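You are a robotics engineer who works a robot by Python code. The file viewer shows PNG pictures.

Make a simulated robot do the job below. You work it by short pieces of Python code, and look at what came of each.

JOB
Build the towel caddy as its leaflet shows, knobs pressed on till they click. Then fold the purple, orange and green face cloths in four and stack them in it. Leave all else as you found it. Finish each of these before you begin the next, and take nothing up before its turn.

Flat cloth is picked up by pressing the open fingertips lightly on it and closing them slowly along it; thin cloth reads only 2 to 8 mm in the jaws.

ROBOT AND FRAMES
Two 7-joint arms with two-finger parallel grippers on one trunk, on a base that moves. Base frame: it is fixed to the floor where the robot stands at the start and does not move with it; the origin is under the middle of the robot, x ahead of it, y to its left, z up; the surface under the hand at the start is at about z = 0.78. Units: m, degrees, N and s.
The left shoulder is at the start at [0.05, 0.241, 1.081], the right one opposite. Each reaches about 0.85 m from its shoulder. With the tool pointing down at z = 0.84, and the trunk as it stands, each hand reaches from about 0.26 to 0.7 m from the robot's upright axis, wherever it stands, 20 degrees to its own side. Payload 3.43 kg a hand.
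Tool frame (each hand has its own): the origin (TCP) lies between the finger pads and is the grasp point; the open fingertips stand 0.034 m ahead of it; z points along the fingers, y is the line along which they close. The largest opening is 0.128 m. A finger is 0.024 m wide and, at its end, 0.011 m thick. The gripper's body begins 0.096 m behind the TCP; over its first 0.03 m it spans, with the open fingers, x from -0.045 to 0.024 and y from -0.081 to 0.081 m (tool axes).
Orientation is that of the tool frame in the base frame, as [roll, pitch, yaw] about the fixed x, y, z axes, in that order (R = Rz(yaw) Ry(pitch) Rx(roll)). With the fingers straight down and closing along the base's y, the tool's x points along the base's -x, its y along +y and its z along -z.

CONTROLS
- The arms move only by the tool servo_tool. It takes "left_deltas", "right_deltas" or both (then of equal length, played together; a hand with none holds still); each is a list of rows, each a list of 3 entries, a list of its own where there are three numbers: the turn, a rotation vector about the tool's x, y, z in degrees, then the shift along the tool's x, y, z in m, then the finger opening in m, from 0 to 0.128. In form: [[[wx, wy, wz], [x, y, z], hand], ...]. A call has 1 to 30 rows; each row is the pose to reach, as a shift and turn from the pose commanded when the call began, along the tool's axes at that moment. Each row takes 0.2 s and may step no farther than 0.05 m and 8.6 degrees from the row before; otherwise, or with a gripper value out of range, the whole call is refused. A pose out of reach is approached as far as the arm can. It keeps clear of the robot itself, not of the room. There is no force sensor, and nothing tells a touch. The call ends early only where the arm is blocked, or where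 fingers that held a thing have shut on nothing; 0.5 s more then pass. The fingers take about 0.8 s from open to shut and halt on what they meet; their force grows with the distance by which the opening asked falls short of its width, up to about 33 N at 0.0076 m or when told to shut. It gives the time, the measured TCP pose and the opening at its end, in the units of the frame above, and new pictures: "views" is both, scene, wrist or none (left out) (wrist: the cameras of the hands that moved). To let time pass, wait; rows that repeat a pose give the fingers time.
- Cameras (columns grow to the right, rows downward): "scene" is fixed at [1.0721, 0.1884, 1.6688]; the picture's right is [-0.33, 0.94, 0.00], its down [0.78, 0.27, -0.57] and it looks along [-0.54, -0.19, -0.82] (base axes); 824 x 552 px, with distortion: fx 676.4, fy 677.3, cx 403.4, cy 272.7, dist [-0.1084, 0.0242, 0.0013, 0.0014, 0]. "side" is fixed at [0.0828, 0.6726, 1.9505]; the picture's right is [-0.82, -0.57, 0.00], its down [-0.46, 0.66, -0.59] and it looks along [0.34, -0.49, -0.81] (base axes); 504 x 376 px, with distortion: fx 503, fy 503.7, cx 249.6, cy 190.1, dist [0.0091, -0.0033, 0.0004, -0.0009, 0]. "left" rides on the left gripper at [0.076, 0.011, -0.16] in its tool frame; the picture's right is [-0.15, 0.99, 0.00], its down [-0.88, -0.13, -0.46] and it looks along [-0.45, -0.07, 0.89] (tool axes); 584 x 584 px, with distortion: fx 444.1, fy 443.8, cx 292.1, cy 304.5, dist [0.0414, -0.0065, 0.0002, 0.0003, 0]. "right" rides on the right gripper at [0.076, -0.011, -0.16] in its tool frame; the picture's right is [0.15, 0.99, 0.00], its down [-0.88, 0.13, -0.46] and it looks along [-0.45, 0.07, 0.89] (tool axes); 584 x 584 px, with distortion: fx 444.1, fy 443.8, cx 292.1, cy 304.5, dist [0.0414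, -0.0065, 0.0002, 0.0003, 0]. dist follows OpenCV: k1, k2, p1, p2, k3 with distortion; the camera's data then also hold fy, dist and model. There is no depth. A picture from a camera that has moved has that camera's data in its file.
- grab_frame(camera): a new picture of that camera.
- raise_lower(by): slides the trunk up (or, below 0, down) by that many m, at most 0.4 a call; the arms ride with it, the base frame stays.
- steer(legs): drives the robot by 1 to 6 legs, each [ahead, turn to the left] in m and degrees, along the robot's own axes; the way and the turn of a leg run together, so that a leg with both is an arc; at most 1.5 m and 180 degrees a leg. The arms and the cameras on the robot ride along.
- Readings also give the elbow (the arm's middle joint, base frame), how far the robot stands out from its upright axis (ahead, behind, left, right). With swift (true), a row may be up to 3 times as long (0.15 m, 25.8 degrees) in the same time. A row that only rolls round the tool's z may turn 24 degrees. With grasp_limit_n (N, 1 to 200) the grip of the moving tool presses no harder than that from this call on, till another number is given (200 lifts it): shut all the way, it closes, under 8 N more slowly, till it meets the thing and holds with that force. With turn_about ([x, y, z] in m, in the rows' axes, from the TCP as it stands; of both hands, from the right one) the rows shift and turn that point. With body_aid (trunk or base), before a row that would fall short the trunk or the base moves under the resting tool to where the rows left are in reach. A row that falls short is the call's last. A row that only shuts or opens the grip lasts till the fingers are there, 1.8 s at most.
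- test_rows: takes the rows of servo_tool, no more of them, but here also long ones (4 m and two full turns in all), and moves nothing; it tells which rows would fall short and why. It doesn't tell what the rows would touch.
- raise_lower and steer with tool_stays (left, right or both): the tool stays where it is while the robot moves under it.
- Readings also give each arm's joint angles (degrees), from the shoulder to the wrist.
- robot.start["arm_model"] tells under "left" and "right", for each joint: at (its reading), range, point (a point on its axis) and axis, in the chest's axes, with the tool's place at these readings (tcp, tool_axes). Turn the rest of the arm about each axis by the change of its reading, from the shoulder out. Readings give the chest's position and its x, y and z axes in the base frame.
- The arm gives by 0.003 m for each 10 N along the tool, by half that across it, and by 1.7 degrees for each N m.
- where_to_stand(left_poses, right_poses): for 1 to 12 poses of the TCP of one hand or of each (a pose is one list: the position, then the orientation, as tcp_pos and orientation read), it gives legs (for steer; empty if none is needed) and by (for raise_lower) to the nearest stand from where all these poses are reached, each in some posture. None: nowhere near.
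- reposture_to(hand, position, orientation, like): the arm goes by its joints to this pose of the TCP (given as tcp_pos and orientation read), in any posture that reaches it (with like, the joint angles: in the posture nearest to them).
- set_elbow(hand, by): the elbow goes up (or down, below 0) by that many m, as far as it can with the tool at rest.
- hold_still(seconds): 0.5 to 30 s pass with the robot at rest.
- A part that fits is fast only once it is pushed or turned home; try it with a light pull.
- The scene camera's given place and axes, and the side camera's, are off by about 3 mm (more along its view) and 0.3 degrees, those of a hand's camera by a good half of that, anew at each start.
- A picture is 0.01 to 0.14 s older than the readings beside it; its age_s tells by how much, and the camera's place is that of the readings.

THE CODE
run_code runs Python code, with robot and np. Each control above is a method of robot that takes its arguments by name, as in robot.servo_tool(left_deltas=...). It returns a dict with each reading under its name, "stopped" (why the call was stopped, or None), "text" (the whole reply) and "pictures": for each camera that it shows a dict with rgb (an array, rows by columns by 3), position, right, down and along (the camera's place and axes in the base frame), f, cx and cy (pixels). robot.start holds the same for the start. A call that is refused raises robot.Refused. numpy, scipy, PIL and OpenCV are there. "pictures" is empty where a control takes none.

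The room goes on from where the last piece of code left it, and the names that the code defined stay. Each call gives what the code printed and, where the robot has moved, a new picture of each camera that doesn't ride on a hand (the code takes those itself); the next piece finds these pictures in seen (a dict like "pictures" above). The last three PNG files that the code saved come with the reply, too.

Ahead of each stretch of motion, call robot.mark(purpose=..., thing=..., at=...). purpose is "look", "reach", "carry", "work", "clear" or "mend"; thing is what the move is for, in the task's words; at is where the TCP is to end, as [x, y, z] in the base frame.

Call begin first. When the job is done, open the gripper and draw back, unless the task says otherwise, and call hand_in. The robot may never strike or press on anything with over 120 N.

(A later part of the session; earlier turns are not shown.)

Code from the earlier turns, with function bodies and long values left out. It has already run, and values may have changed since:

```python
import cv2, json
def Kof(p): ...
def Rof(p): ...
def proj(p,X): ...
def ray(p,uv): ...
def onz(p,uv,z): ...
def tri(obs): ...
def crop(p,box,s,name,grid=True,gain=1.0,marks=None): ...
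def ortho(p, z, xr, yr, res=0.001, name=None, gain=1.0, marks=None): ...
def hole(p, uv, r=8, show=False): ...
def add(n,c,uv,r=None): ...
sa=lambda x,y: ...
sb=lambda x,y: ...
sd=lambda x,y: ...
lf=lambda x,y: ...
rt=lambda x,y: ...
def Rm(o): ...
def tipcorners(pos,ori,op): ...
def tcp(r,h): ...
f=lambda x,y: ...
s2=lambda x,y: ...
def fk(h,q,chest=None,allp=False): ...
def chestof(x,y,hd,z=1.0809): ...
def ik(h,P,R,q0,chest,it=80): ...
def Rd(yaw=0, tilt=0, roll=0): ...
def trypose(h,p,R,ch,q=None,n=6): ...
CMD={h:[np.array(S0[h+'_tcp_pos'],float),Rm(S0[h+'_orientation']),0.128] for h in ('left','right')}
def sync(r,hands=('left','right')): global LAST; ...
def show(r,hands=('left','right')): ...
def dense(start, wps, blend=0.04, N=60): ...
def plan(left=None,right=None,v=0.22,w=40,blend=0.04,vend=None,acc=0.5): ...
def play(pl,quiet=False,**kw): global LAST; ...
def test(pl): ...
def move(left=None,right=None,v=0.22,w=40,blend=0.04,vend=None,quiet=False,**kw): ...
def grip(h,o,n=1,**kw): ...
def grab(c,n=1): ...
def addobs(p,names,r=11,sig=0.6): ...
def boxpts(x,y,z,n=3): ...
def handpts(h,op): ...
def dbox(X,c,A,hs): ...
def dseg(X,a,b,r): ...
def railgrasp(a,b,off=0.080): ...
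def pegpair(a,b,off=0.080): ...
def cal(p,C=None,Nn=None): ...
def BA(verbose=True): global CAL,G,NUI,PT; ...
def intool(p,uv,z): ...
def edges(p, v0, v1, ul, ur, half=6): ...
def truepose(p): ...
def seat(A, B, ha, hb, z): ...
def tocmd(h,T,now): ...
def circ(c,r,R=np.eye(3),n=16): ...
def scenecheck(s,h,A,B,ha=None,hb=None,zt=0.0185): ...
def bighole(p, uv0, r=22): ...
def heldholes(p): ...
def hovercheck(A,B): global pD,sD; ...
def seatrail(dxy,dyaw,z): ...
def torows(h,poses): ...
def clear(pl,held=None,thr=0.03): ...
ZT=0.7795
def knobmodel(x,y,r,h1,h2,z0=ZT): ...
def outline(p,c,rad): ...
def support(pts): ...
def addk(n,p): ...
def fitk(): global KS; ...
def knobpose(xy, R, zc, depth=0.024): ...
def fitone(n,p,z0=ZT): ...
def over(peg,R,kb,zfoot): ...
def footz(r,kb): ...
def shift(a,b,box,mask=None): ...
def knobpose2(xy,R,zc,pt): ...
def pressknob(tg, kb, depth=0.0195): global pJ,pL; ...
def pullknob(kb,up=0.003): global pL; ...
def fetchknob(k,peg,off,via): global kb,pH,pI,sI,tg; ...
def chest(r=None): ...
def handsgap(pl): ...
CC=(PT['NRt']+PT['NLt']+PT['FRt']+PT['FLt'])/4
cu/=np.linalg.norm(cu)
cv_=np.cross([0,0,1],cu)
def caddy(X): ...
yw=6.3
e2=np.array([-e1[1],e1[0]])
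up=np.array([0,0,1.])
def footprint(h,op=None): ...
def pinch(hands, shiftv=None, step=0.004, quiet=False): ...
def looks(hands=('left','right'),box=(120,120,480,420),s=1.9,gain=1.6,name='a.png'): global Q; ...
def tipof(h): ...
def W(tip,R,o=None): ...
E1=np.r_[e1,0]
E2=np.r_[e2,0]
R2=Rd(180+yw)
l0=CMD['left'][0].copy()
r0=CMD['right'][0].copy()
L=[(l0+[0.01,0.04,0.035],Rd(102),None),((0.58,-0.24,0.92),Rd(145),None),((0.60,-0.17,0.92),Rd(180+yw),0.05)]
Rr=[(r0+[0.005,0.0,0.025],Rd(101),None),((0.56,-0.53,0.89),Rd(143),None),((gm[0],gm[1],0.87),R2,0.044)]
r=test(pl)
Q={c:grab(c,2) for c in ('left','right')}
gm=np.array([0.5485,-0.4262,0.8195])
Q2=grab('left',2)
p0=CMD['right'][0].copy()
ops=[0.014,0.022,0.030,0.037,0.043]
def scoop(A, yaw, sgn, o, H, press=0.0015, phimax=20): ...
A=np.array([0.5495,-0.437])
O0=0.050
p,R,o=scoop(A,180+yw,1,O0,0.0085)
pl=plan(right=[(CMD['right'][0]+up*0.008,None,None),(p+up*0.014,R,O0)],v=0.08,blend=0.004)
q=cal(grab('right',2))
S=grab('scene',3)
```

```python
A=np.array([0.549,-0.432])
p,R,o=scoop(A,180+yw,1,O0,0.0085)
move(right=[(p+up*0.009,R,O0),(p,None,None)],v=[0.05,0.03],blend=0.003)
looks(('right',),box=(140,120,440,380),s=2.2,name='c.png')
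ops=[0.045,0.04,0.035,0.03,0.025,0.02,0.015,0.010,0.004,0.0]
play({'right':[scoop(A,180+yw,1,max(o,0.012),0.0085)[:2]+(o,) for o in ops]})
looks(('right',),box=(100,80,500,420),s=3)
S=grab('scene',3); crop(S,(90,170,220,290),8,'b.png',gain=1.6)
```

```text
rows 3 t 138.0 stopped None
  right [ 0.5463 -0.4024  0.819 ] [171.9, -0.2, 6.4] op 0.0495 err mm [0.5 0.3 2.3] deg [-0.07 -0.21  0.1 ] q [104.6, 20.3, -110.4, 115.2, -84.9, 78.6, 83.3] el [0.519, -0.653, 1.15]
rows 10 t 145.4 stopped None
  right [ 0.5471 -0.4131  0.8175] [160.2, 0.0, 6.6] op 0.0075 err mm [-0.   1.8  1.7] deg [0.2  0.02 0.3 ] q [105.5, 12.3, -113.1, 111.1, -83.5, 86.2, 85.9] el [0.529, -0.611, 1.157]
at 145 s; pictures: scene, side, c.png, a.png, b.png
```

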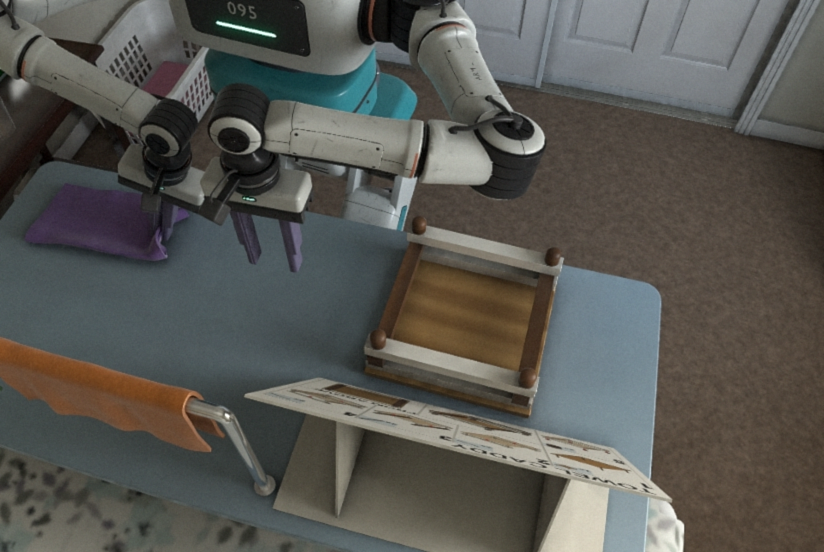

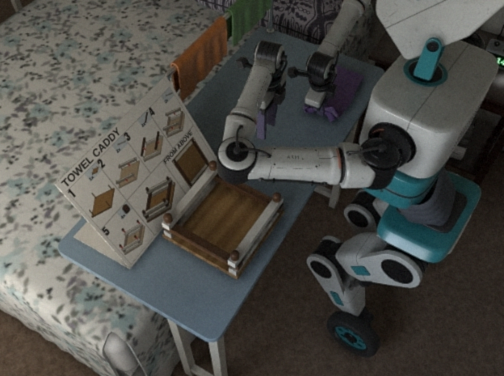

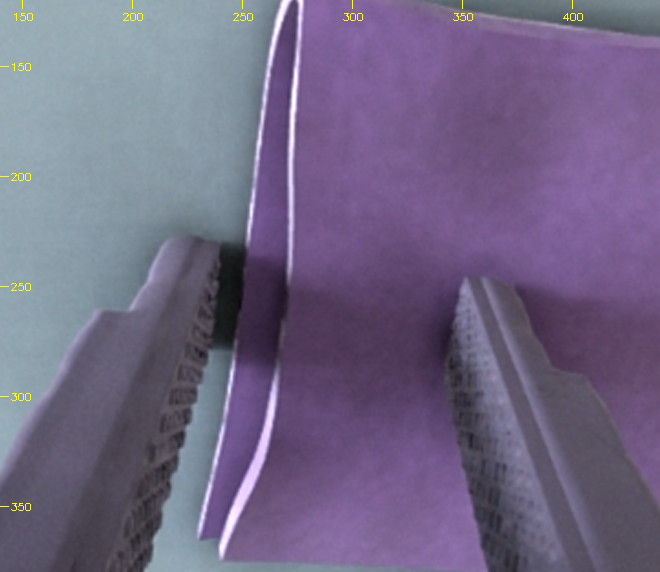

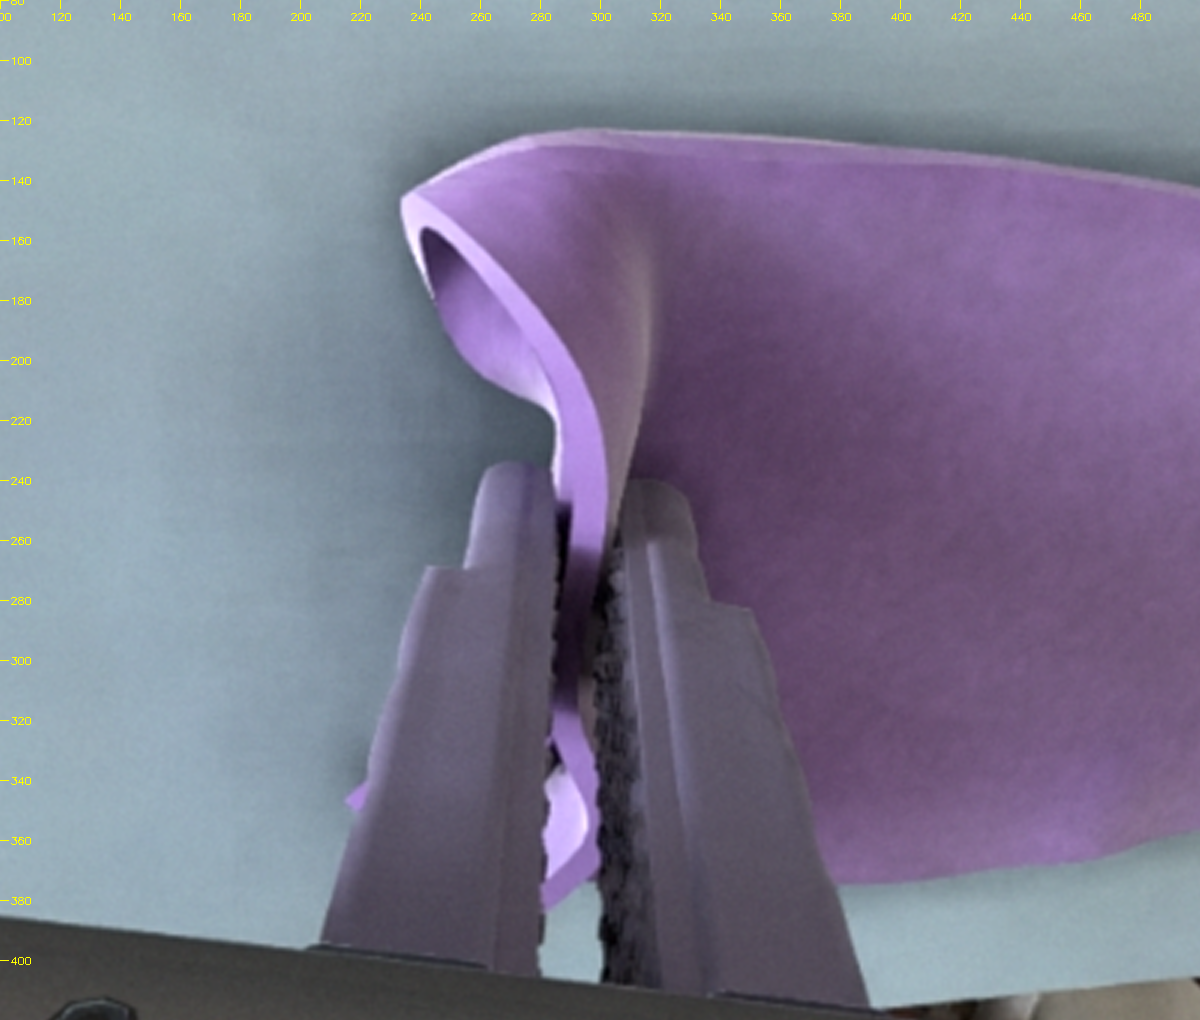

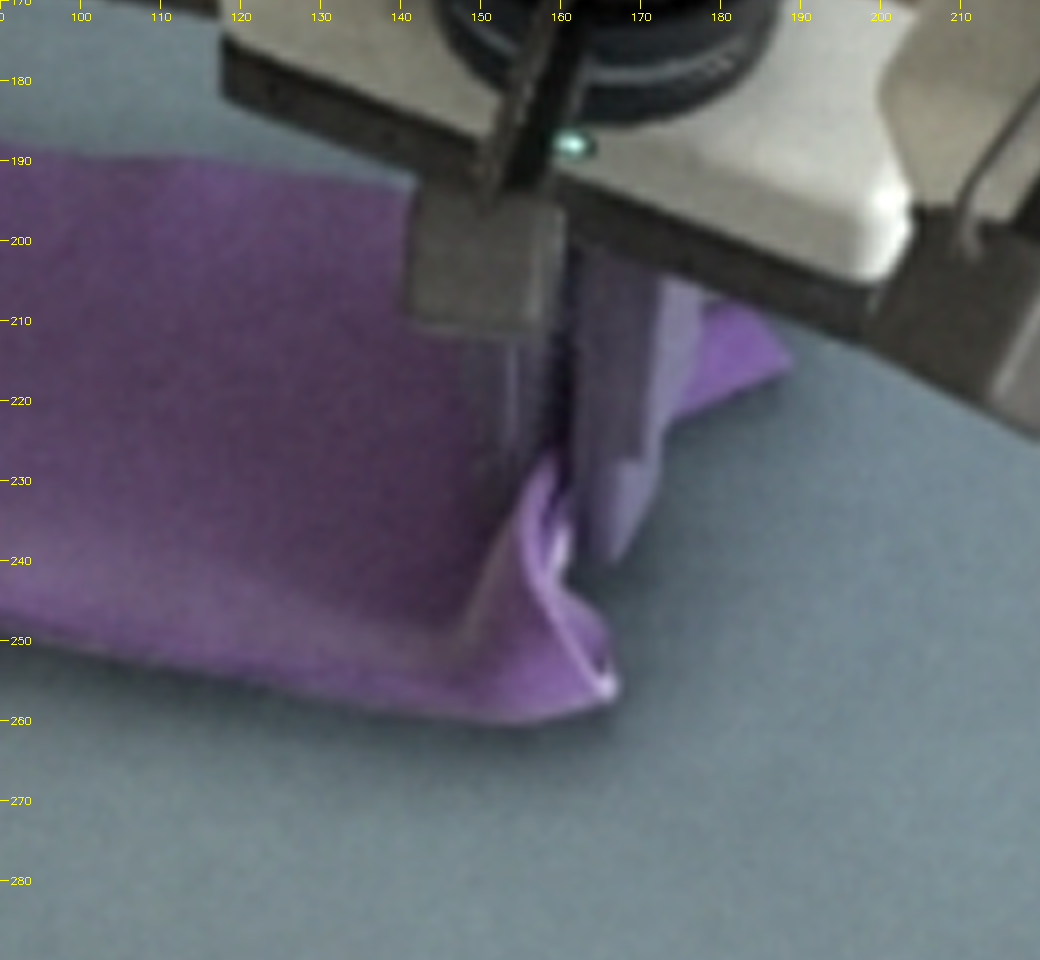

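```python
def clothmask(p,col):
    im=cv2.GaussianBlur(p['fl'].astype(np.float32),(0,0),0.7); R_,G_,B_=im[...,0],im[...,1],im[...,2]; s=im.sum(2)+1
    if col=='purple': return ((R_-G_)/s>0.03)&((B_-G_)/s>0.06)
    if col=='orange': return ((R_-B_)/s>0.18)&((R_-G_)/s>0.09)
    if col=='green': return ((G_-R_)/s>0.045)&((G_-B_)/s>0.05)
c=ortho(cal(S),0.787,(0.43,0.68),(-0.70,-0.35),0.0004,'c.png',gain=1.5)
edgeR=onz(cal(S),[(63,183),(45,214),(23,237)],0.787); print(edgeR)
t0=tipof('right'); t0[2]=ZT
sR=((edgeR[:2,:2].mean(0)-t0[:2])@e2); print('right edge at',sR)
sE=sR+0.046
arc=[(-0.01,0.028,17),(0.2*sE,0.062,10),(0.5*sE,0.084,0),(0.8*sE,0.064,-10),(sE,0.03,-16)]
wp=[W(t0+E2*s+up*z,Rd(180+yw,0,rl)) for s,z,rl in arc]
pl=plan(right=wp,v=0.12,blend=0.05); clear(pl); handsgap(pl); r=test(pl); assert 'every row' in r['text']
robot.mark(purpose='work',thing='purple face cloth',at=list(wp[-1][0]))
play(pl)
looks(('right',),box=(0,0,584,450),s=2)
S=grab('scene',3); crop(S,(0,140,170,290),7,'b.png',gain=1.5)
c=ortho(cal(Q['right']),0.79,(0.43,0.68),(-0.70,-0.45),0.0003,'c.png',gain=1.5)
```

```text
[[ 0.51   -0.6566  0.787 ]
 [ 0.5816 -0.6436  0.787 ]
 [ 0.6368 -0.6497  0.787 ]]
right edge at -0.22196328894894163
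right clearances {('fing', 'table'): (0.005, 0)}
gap between hands (0.039, 0)
rows 11 every row is in reach
rows 11 t 148.0 stopped None
  right [ 0.5687 -0.6105  0.8417] [-164.1, -0.1, 6.3] op 0.0072 err mm [-0.   0.2 -0.5] deg [-0.09 -0.11 -0.  ] q [103.9, 72.7, -108.5, 114.4, -74.6, 75.2, 30.1] el [0.331, -0.847, 1.101]
at 148 s; pictures: scene, side, a.png, b.png, c.png
```

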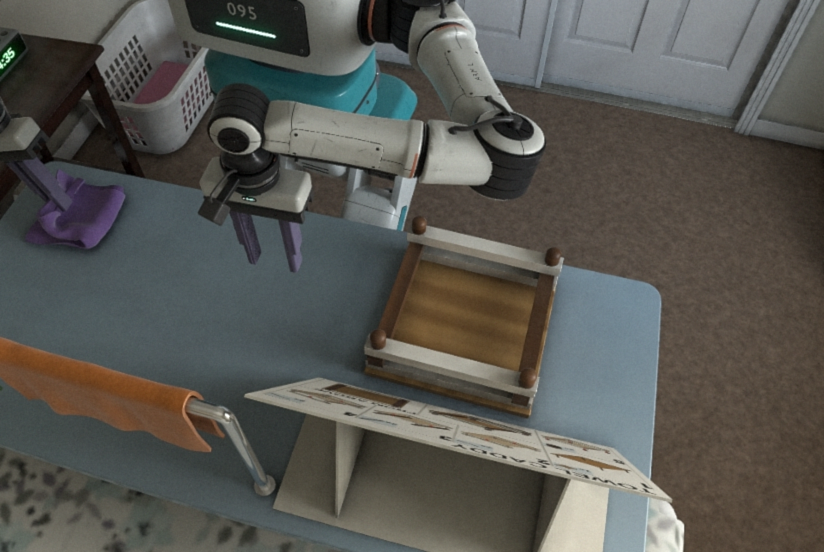

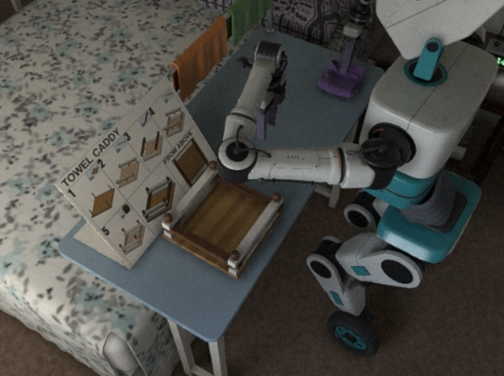

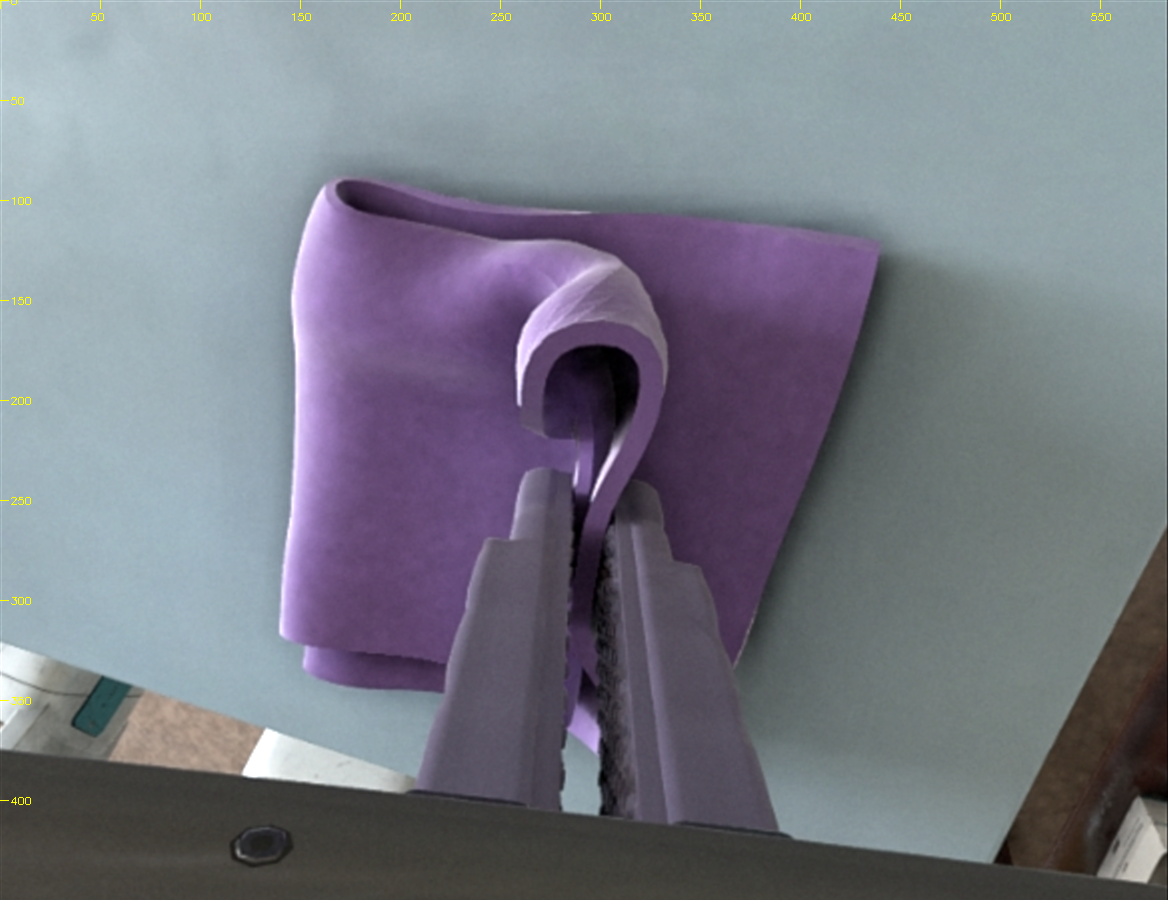

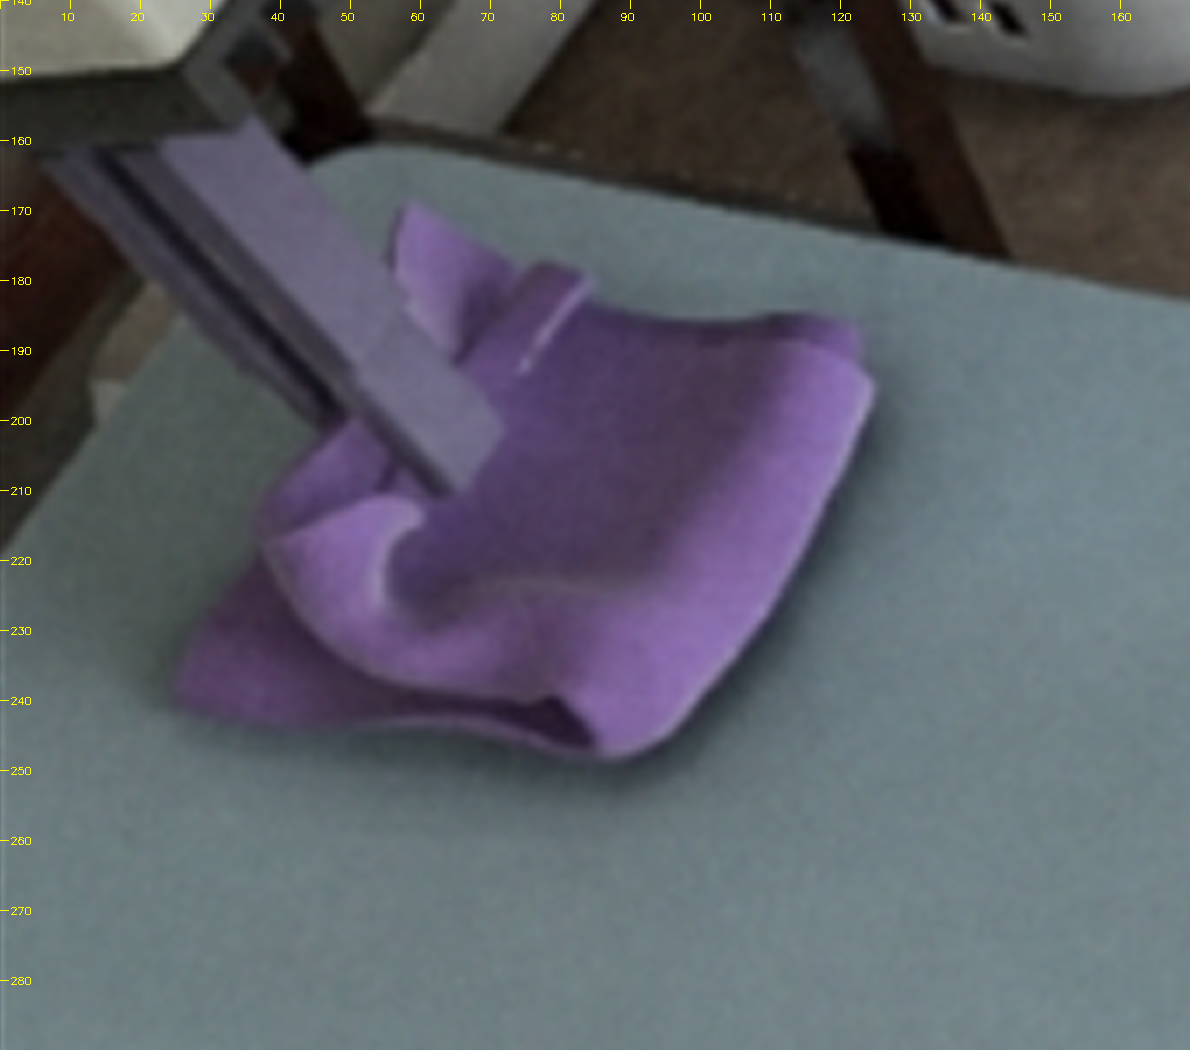

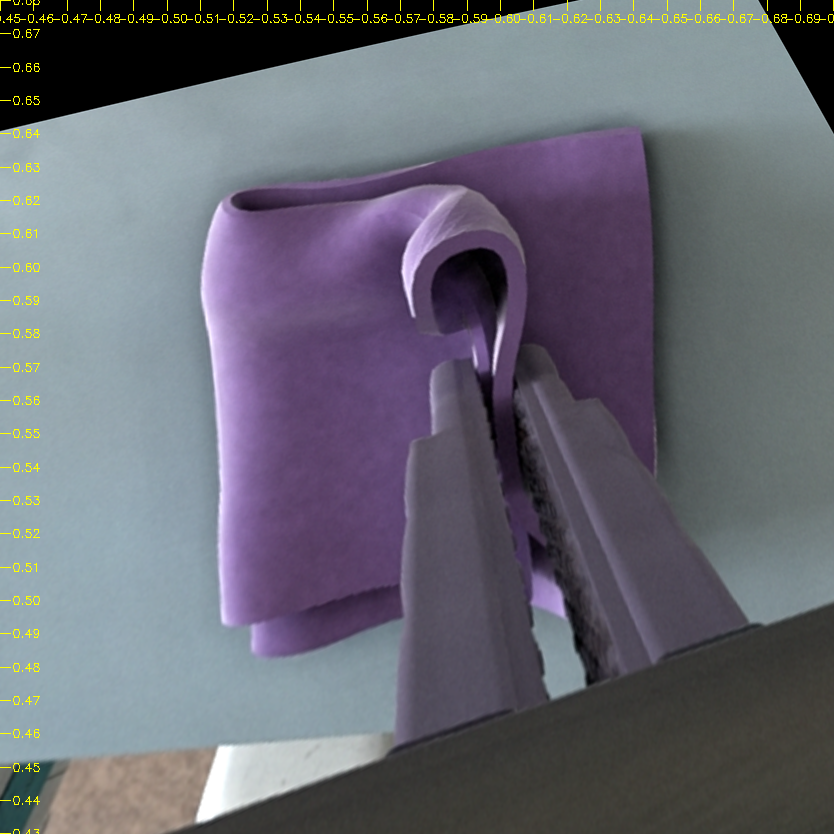

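```python
t0=tipof('right')
robot.mark(purpose='clear',thing='purple face cloth',at=list(t0-E2*0.07+up*0.10))
wp=[W(t0-E2*0.004,Rd(180+yw,0,-16),0.028),W(t0-E2*0.03+up*0.008,Rd(180+yw,0,-14),0.045),W(t0-E2*0.06+up*0.03,Rd(180+yw,0,-8),0.045),W(t0-E2*0.085+E1*0.03+up*0.10,Rd(165,0,0),0.045)]
move(right=wp,v=[0.06,0.08,0.12,0.15],blend=0.02)
looks(('right',),box=(0,0,584,450),s=2)
S=grab('scene',3); crop(S,(0,140,170,290),7,'b.png',gain=1.5)
c=ortho(cal(Q['right']),0.795,(0.43,0.68),(-0.70,-0.45),0.0004,'c.png',gain=1.5)
```

```text
rows 8 t 150.0 stopped None
  right [ 0.6072 -0.6828  0.9436] [-179.9, -0.1, -15.1] op 0.0453 err mm [ 0.4 -0.2  0.1] deg [ 0.07 -0.12 -0.1 ] q [118.5, 66.6, -107.0, 103.6, -77.1, 96.4, 49.2] el [0.35, -0.834, 1.141]
at 150 s; pictures: scene, side, a.png, b.png, c.png
```

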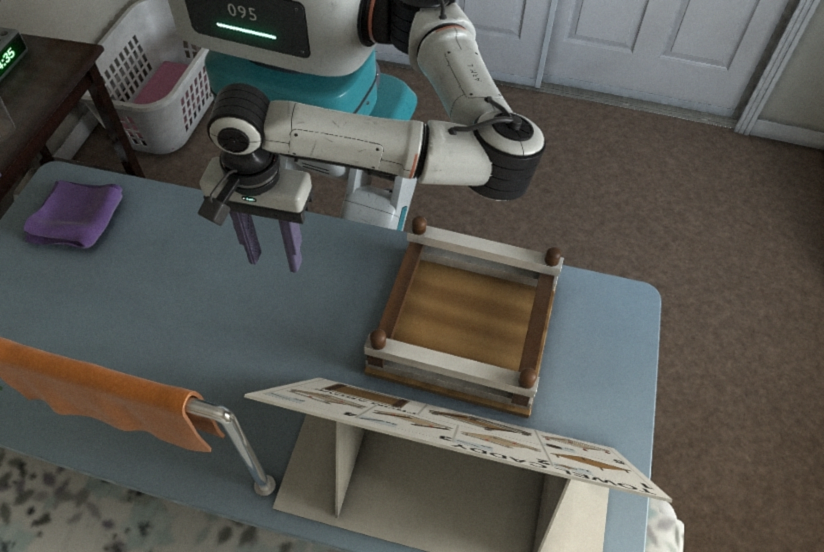

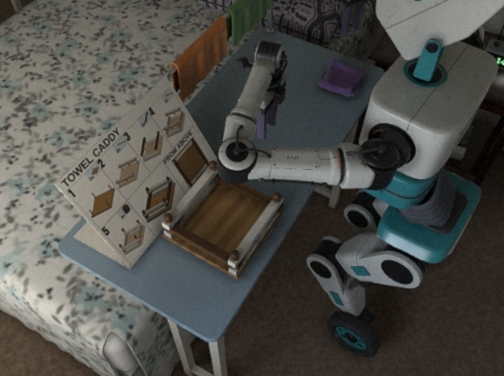

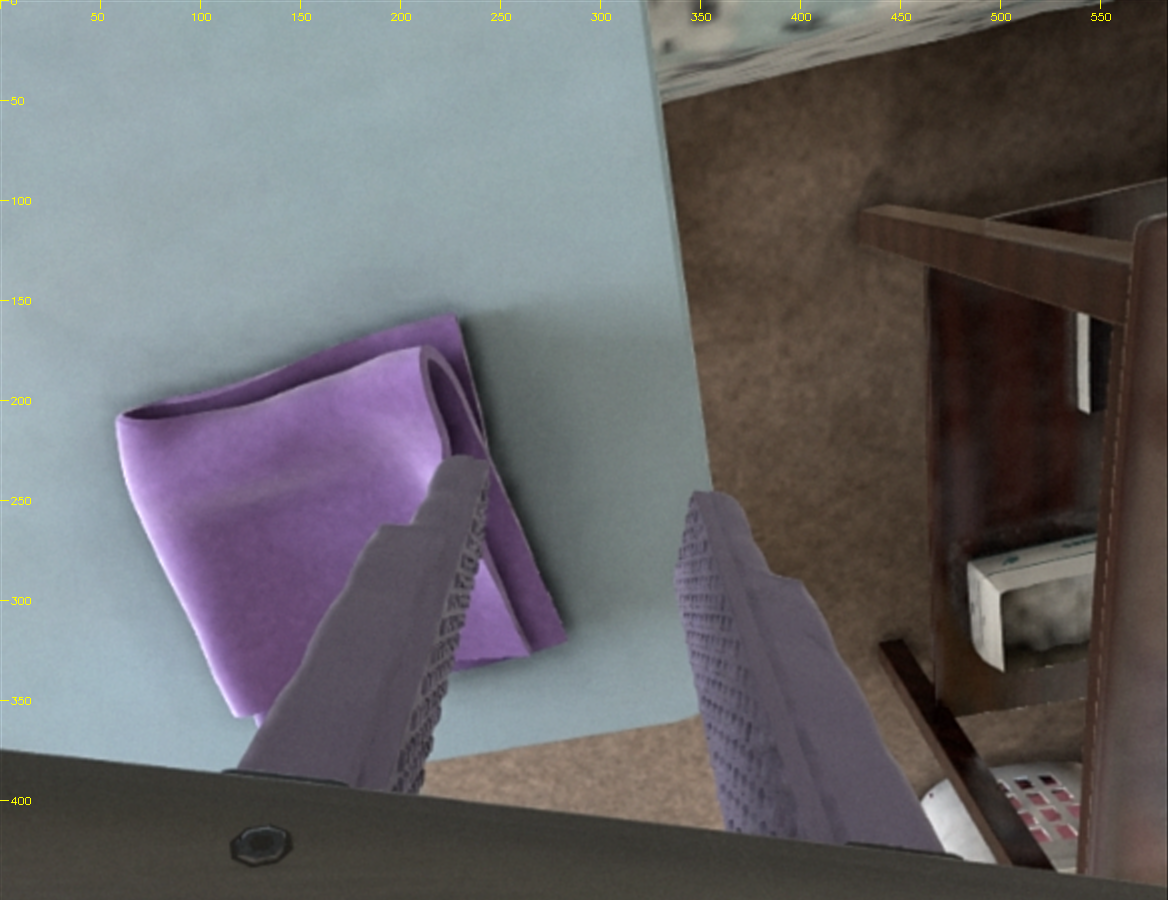

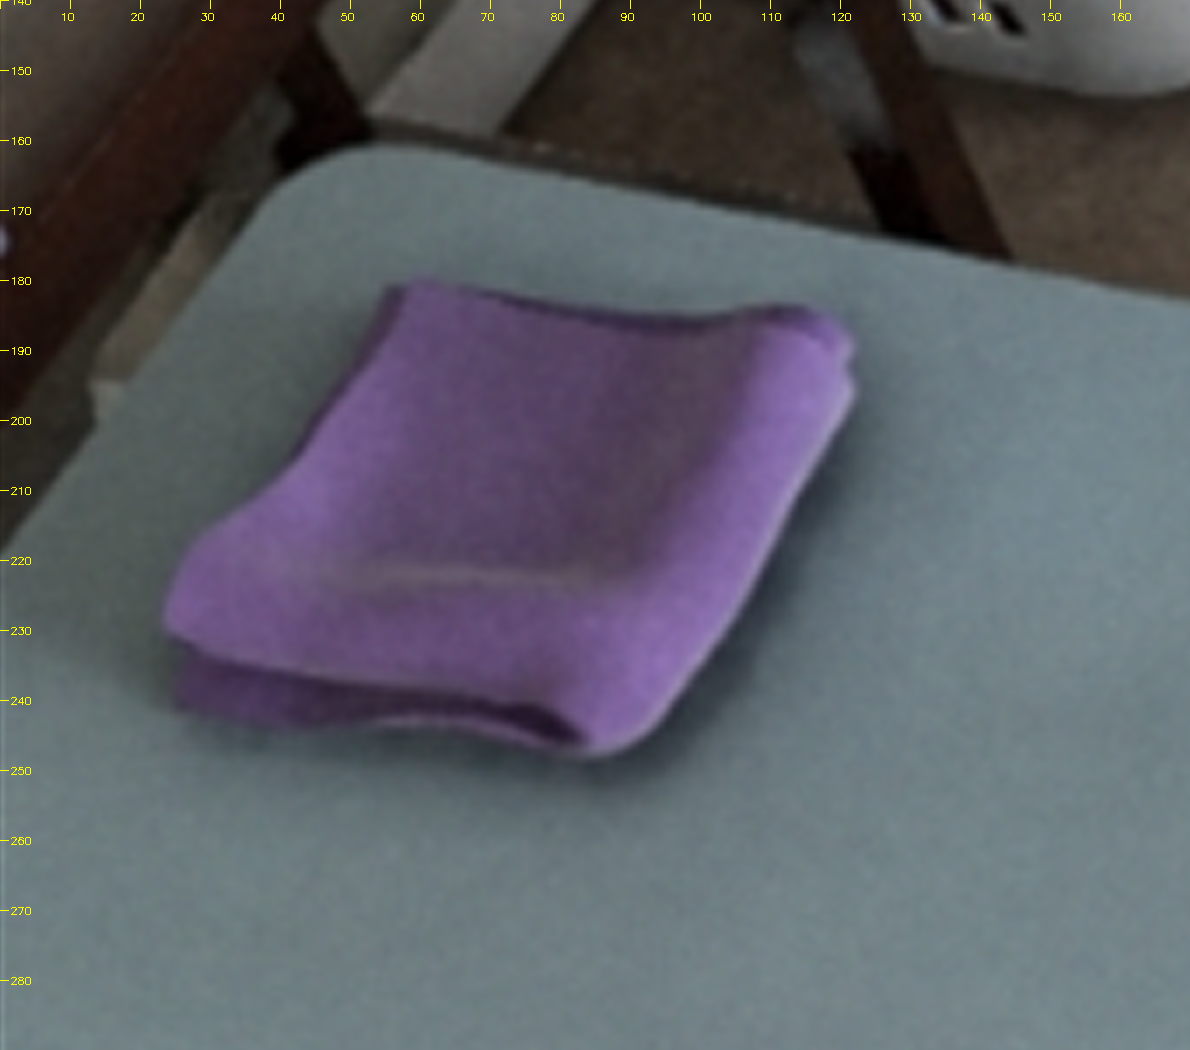

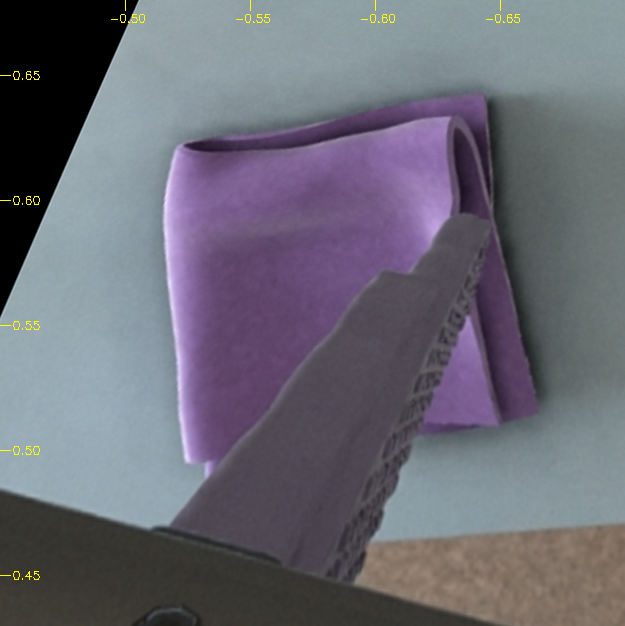

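```python
A=np.array([0.561,-0.555]); O0=0.047; HH=0.017
p,R,o=scoop(A,180+yw,1,O0,HH,phimax=22); print(p)
pl=plan(left=[((0.575,-0.42,0.905),Rd(180+yw,0,12),None),(p+up*0.045,R,O0)],v=0.22,blend=0.06)
clear(pl); assert handsgap(pl)>0.03
r=test(pl); assert 'every row' in r['text']
print(handsgap({'left':[scoop(A,180+yw,1,o_,HH,phimax=22) for o_ in (0.047,0.03,0.014)]}))
robot.mark(purpose='reach',thing='purple face cloth',at=list(p))
play(pl)
q=cal(grab('left',2)); fp=footprint('left'); 
crop(q,(60,40,560,440),2.4,'a.png',gain=1.6,marks=proj(q,fp+[0,0,0.01]))
c=ortho(q,0.793,(0.45,0.68),(-0.70,-0.45),0.0004,'c.png',gain=1.5,marks=fp)
```

```text
[ 0.5575 -0.5228  0.8206]
left clearances {}
gap between hands (0.043, 9)
rows 10 every row is in reach
gap between hands (0.059, 0)
0.059
rows 10 t 152.5 stopped None
  left [ 0.5583 -0.5229  0.8662] [163.0, -0.1, 6.2] op 0.0465 err mm [ 0.8 -0.1  0.6] deg [ 0.05 -0.09 -0.1 ] q [86.9, -10.0, -85.2, 81.7, -96.7, 78.1, 99.8] el [0.548, -0.155, 1.068]
at 152 s; pictures: scene, side, a.png, c.png
```

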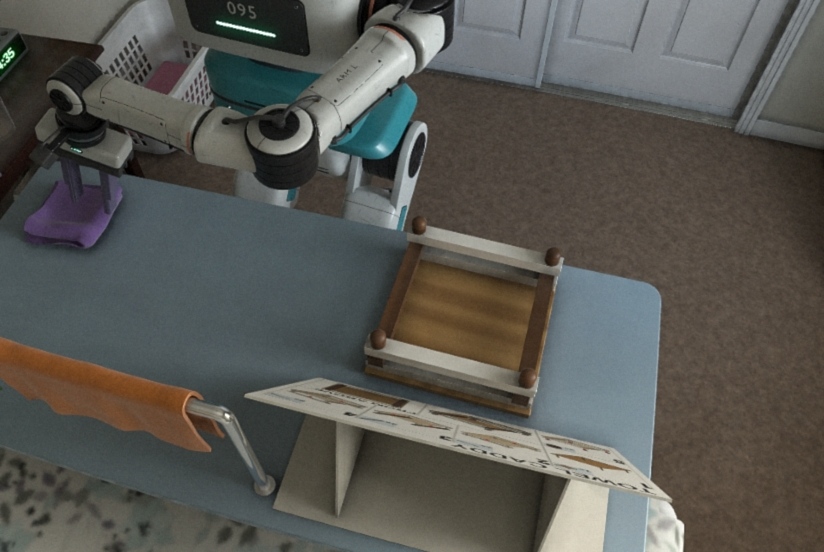

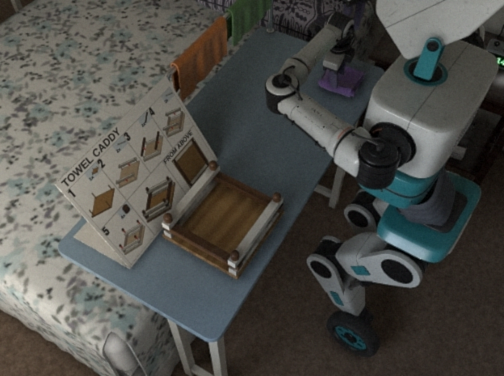

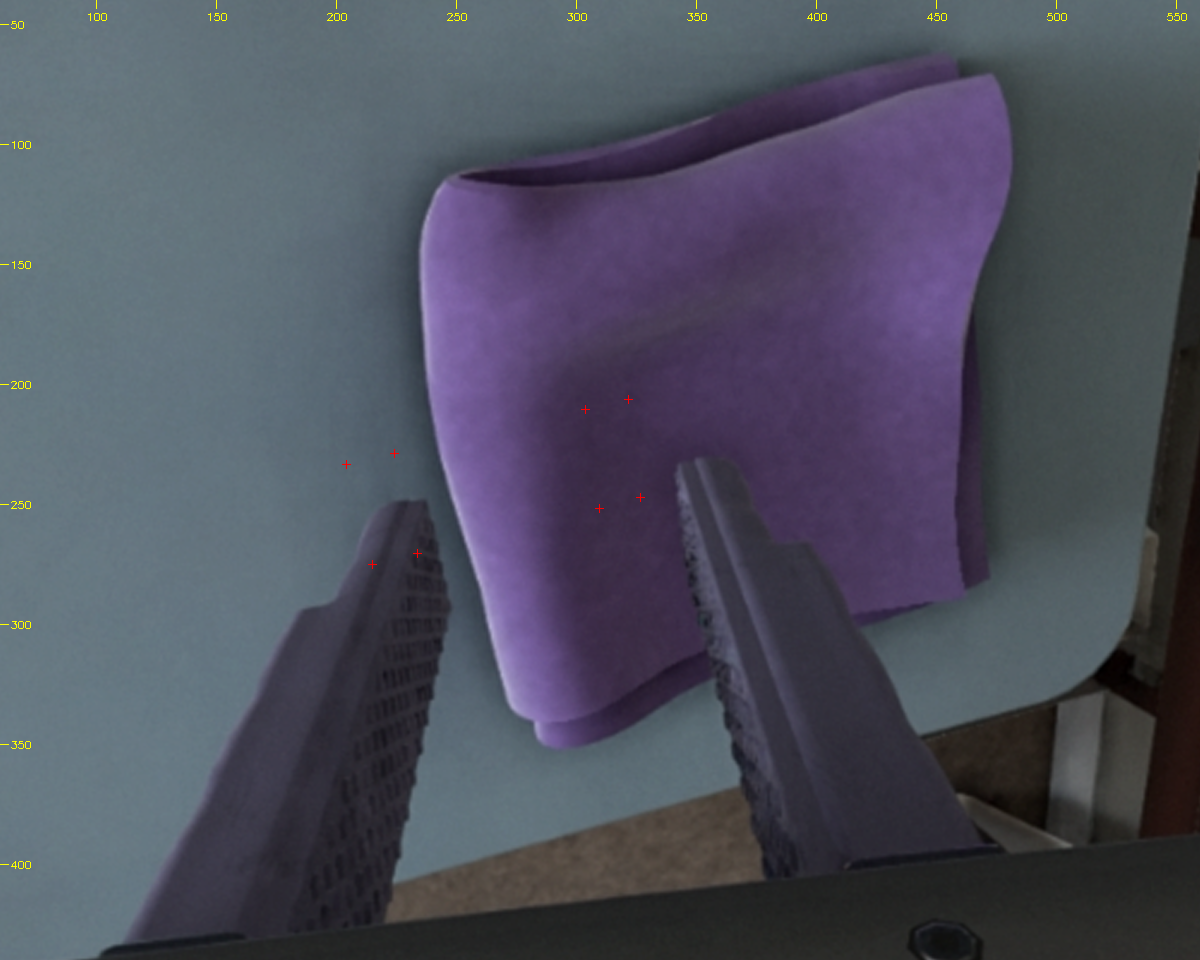

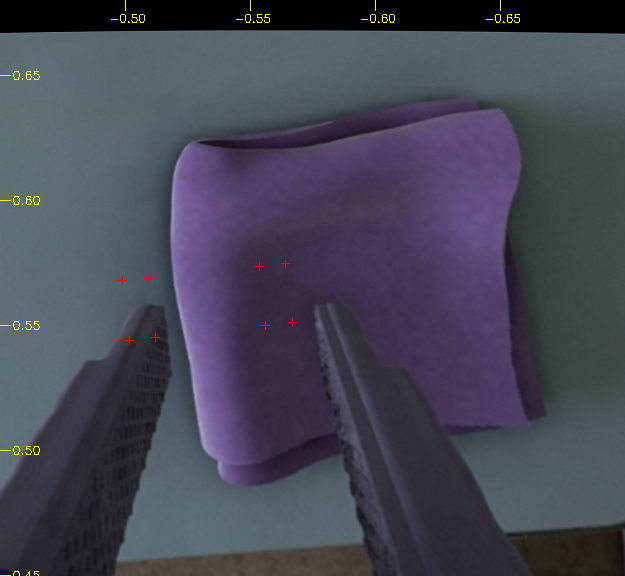

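```python
HH=0.016
p,R,o=scoop(A,180+yw,1,O0,HH,press=0.001,phimax=22)
move(left=[(p+up*0.012,R,O0),(p,None,None)],v=[0.1,0.03],blend=0.004)
def scoopclose(h,A,yaw,sgn,H,O0,phimax=22,step=0.007,omin=0.016):
    out=[]
    for o in list(np.arange(O0-step,0.008,-step))+[0.0,0.0]:
        oo=max(o,omin); p,R,_=scoop(A,yaw,sgn,oo,H,press=0.001,phimax=phimax)
        hz=(oo+0.011)*abs(R[2,1]); out.append((p+up*max(0,H-hz-0.001),R,float(o)))   # rise where the lean no longer clears the cloth
    return play({h:out})
scoopclose('left',A,180+yw,1,HH,O0)
looks(('left',),box=(60,40,560,440),s=2.4)
S=grab('scene',3); crop(S,(0,140,170,290),7,'b.png',gain=1.5)
```

```text
rows 5 t 153.8 stopped None
  left [ 0.5577 -0.5229  0.8225] [163.7, 0.1, 6.2] op 0.0465 err mm [0.2 0.4 1.8] deg [-0.3   0.07 -0.1 ] q [83.0, -10.4, -89.1, 80.5, -99.5, 74.9, 99.3] el [0.546, -0.156, 1.046]
rows 7 t 155.8 stopped None
  left [ 0.5596 -0.5344  0.8248] [157.8, 0.1, 6.3] op 0.0102 err mm [0.8 0.7 2.8] deg [-0.21  0.08  0.  ] q [81.4, -8.3, -88.5, 83.2, -102.5, 69.8, 100.2] el [0.548, -0.146, 1.038]
at 156 s; pictures: scene, side, a.png, b.png
```

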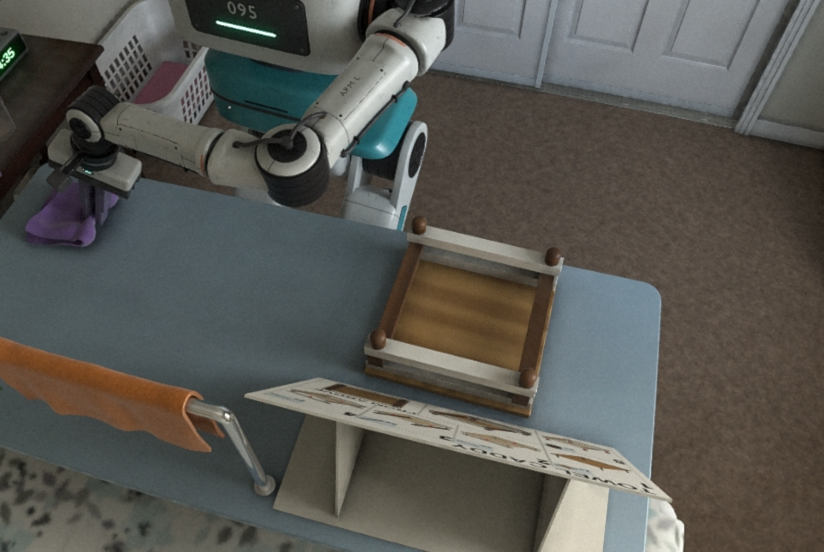

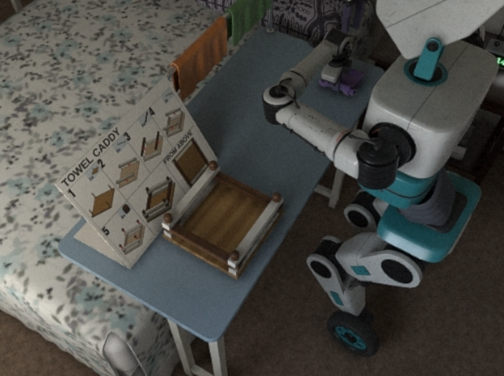

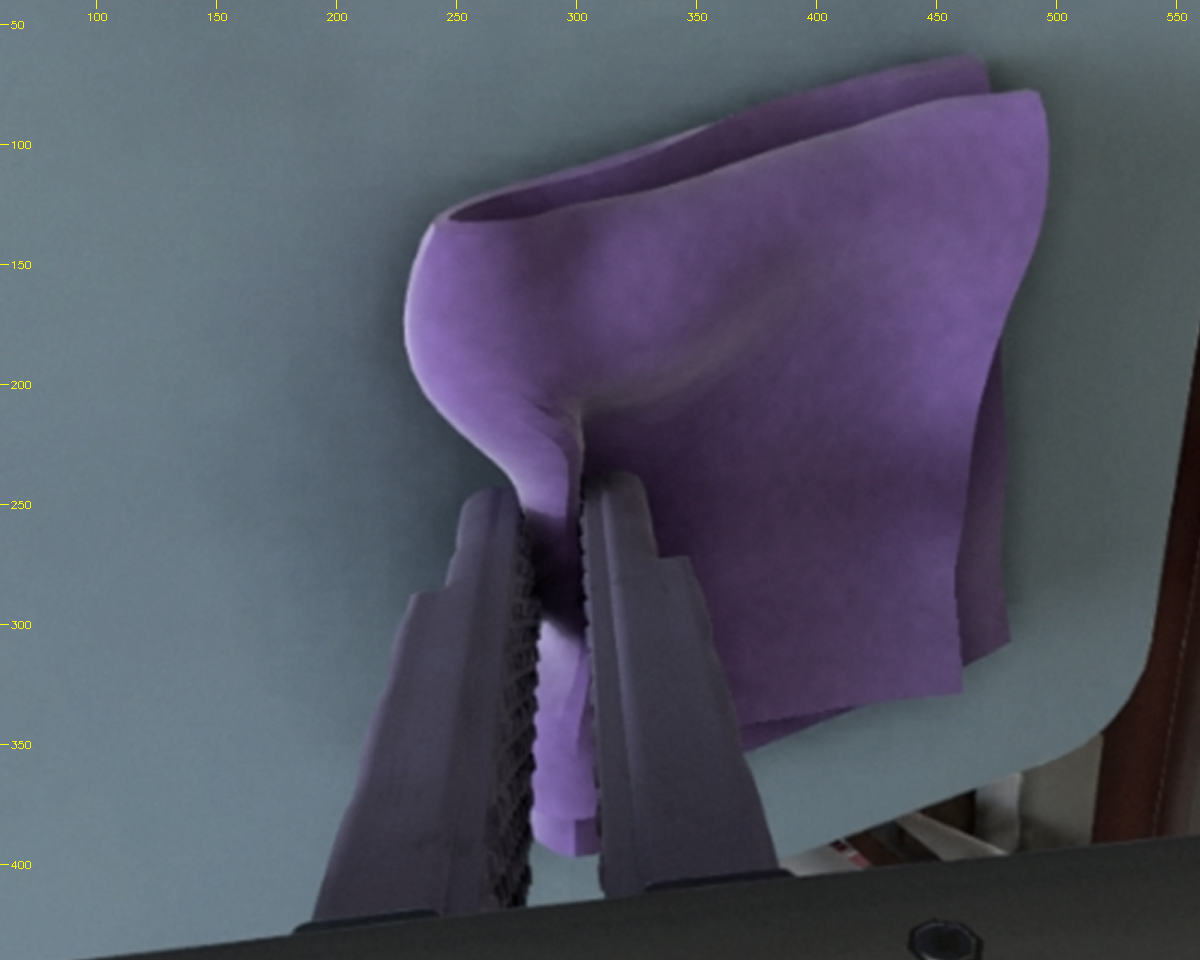

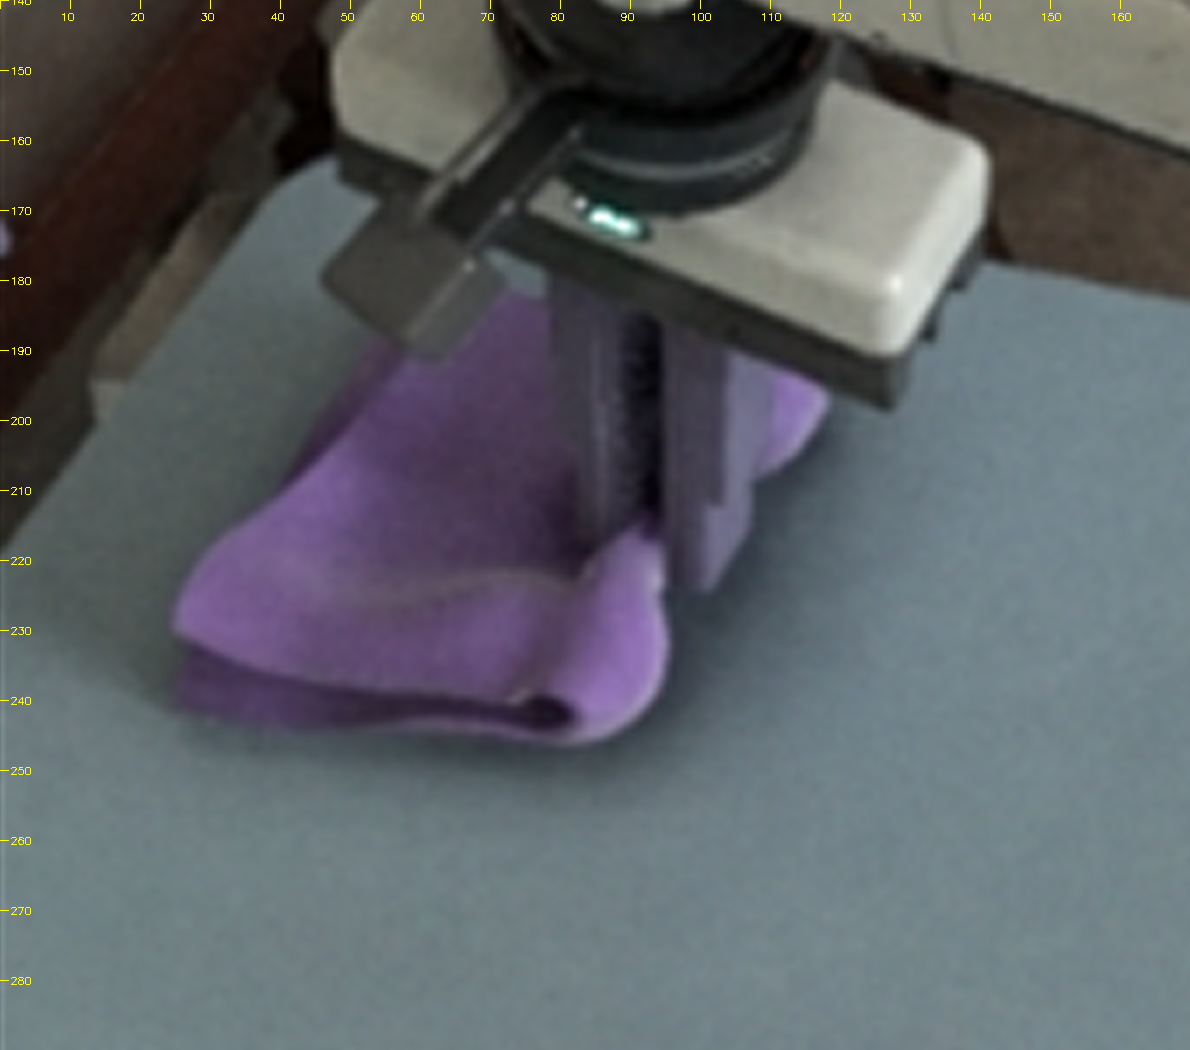

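```python
t0=tipof('left'); ywc=np.degrees(np.arctan2(cu[1],cu[0])); print(CC,ywc)
Rc=Rd(180+ywc,0,20)
wp=[W(t0+up*0.05+E2*0.008,CMD['left'][1]),W(t0+up*0.15+E2*0.08,CMD['left'][1]),W(np.r_[(CC-cv_*0.17)[:2],0.995],Rc)]
pl=plan(left=wp,v=[0.1,0.18,0.2],blend=[0.03,0.08]); clear(pl); assert handsgap(pl)>0.025
r=test(pl); assert 'every row' in r['text']
robot.mark(purpose='carry',thing='purple face cloth',at=list(np.r_[(CC+cv_*0.045)[:2],0.845]))
play(pl)
looks(('left',),box=(60,40,560,440),s=2.4)
S=grab('scene',3); crop(S,(280,130,440,300),6.5,'b.png',gain=1.6)
S2=grab('side',3); crop(S2,(200,90,320,200),9,'c.png',gain=1.9)
```

```text
[0.5523 0.1036 0.8661] 2.9838274894635655
left clearances {('fing', 'table'): (0.011, 0)}
gap between hands (0.049, 2)
rows 17 every row is in reach
rows 17 t 159.8 stopped None
  left [ 0.5609 -0.0539  1.0266] [159.7, 0.1, 3.0] op 0.0096 err mm [ 0.3  0.7 -0.3] deg [-0.3   0.08  0.02] q [86.4, 70.0, -52.1, 114.8, -62.9, 104.6, 58.5] el [0.381, 0.211, 1.087]
at 161 s; pictures: scene, side, a.png, b.png, c.png
```

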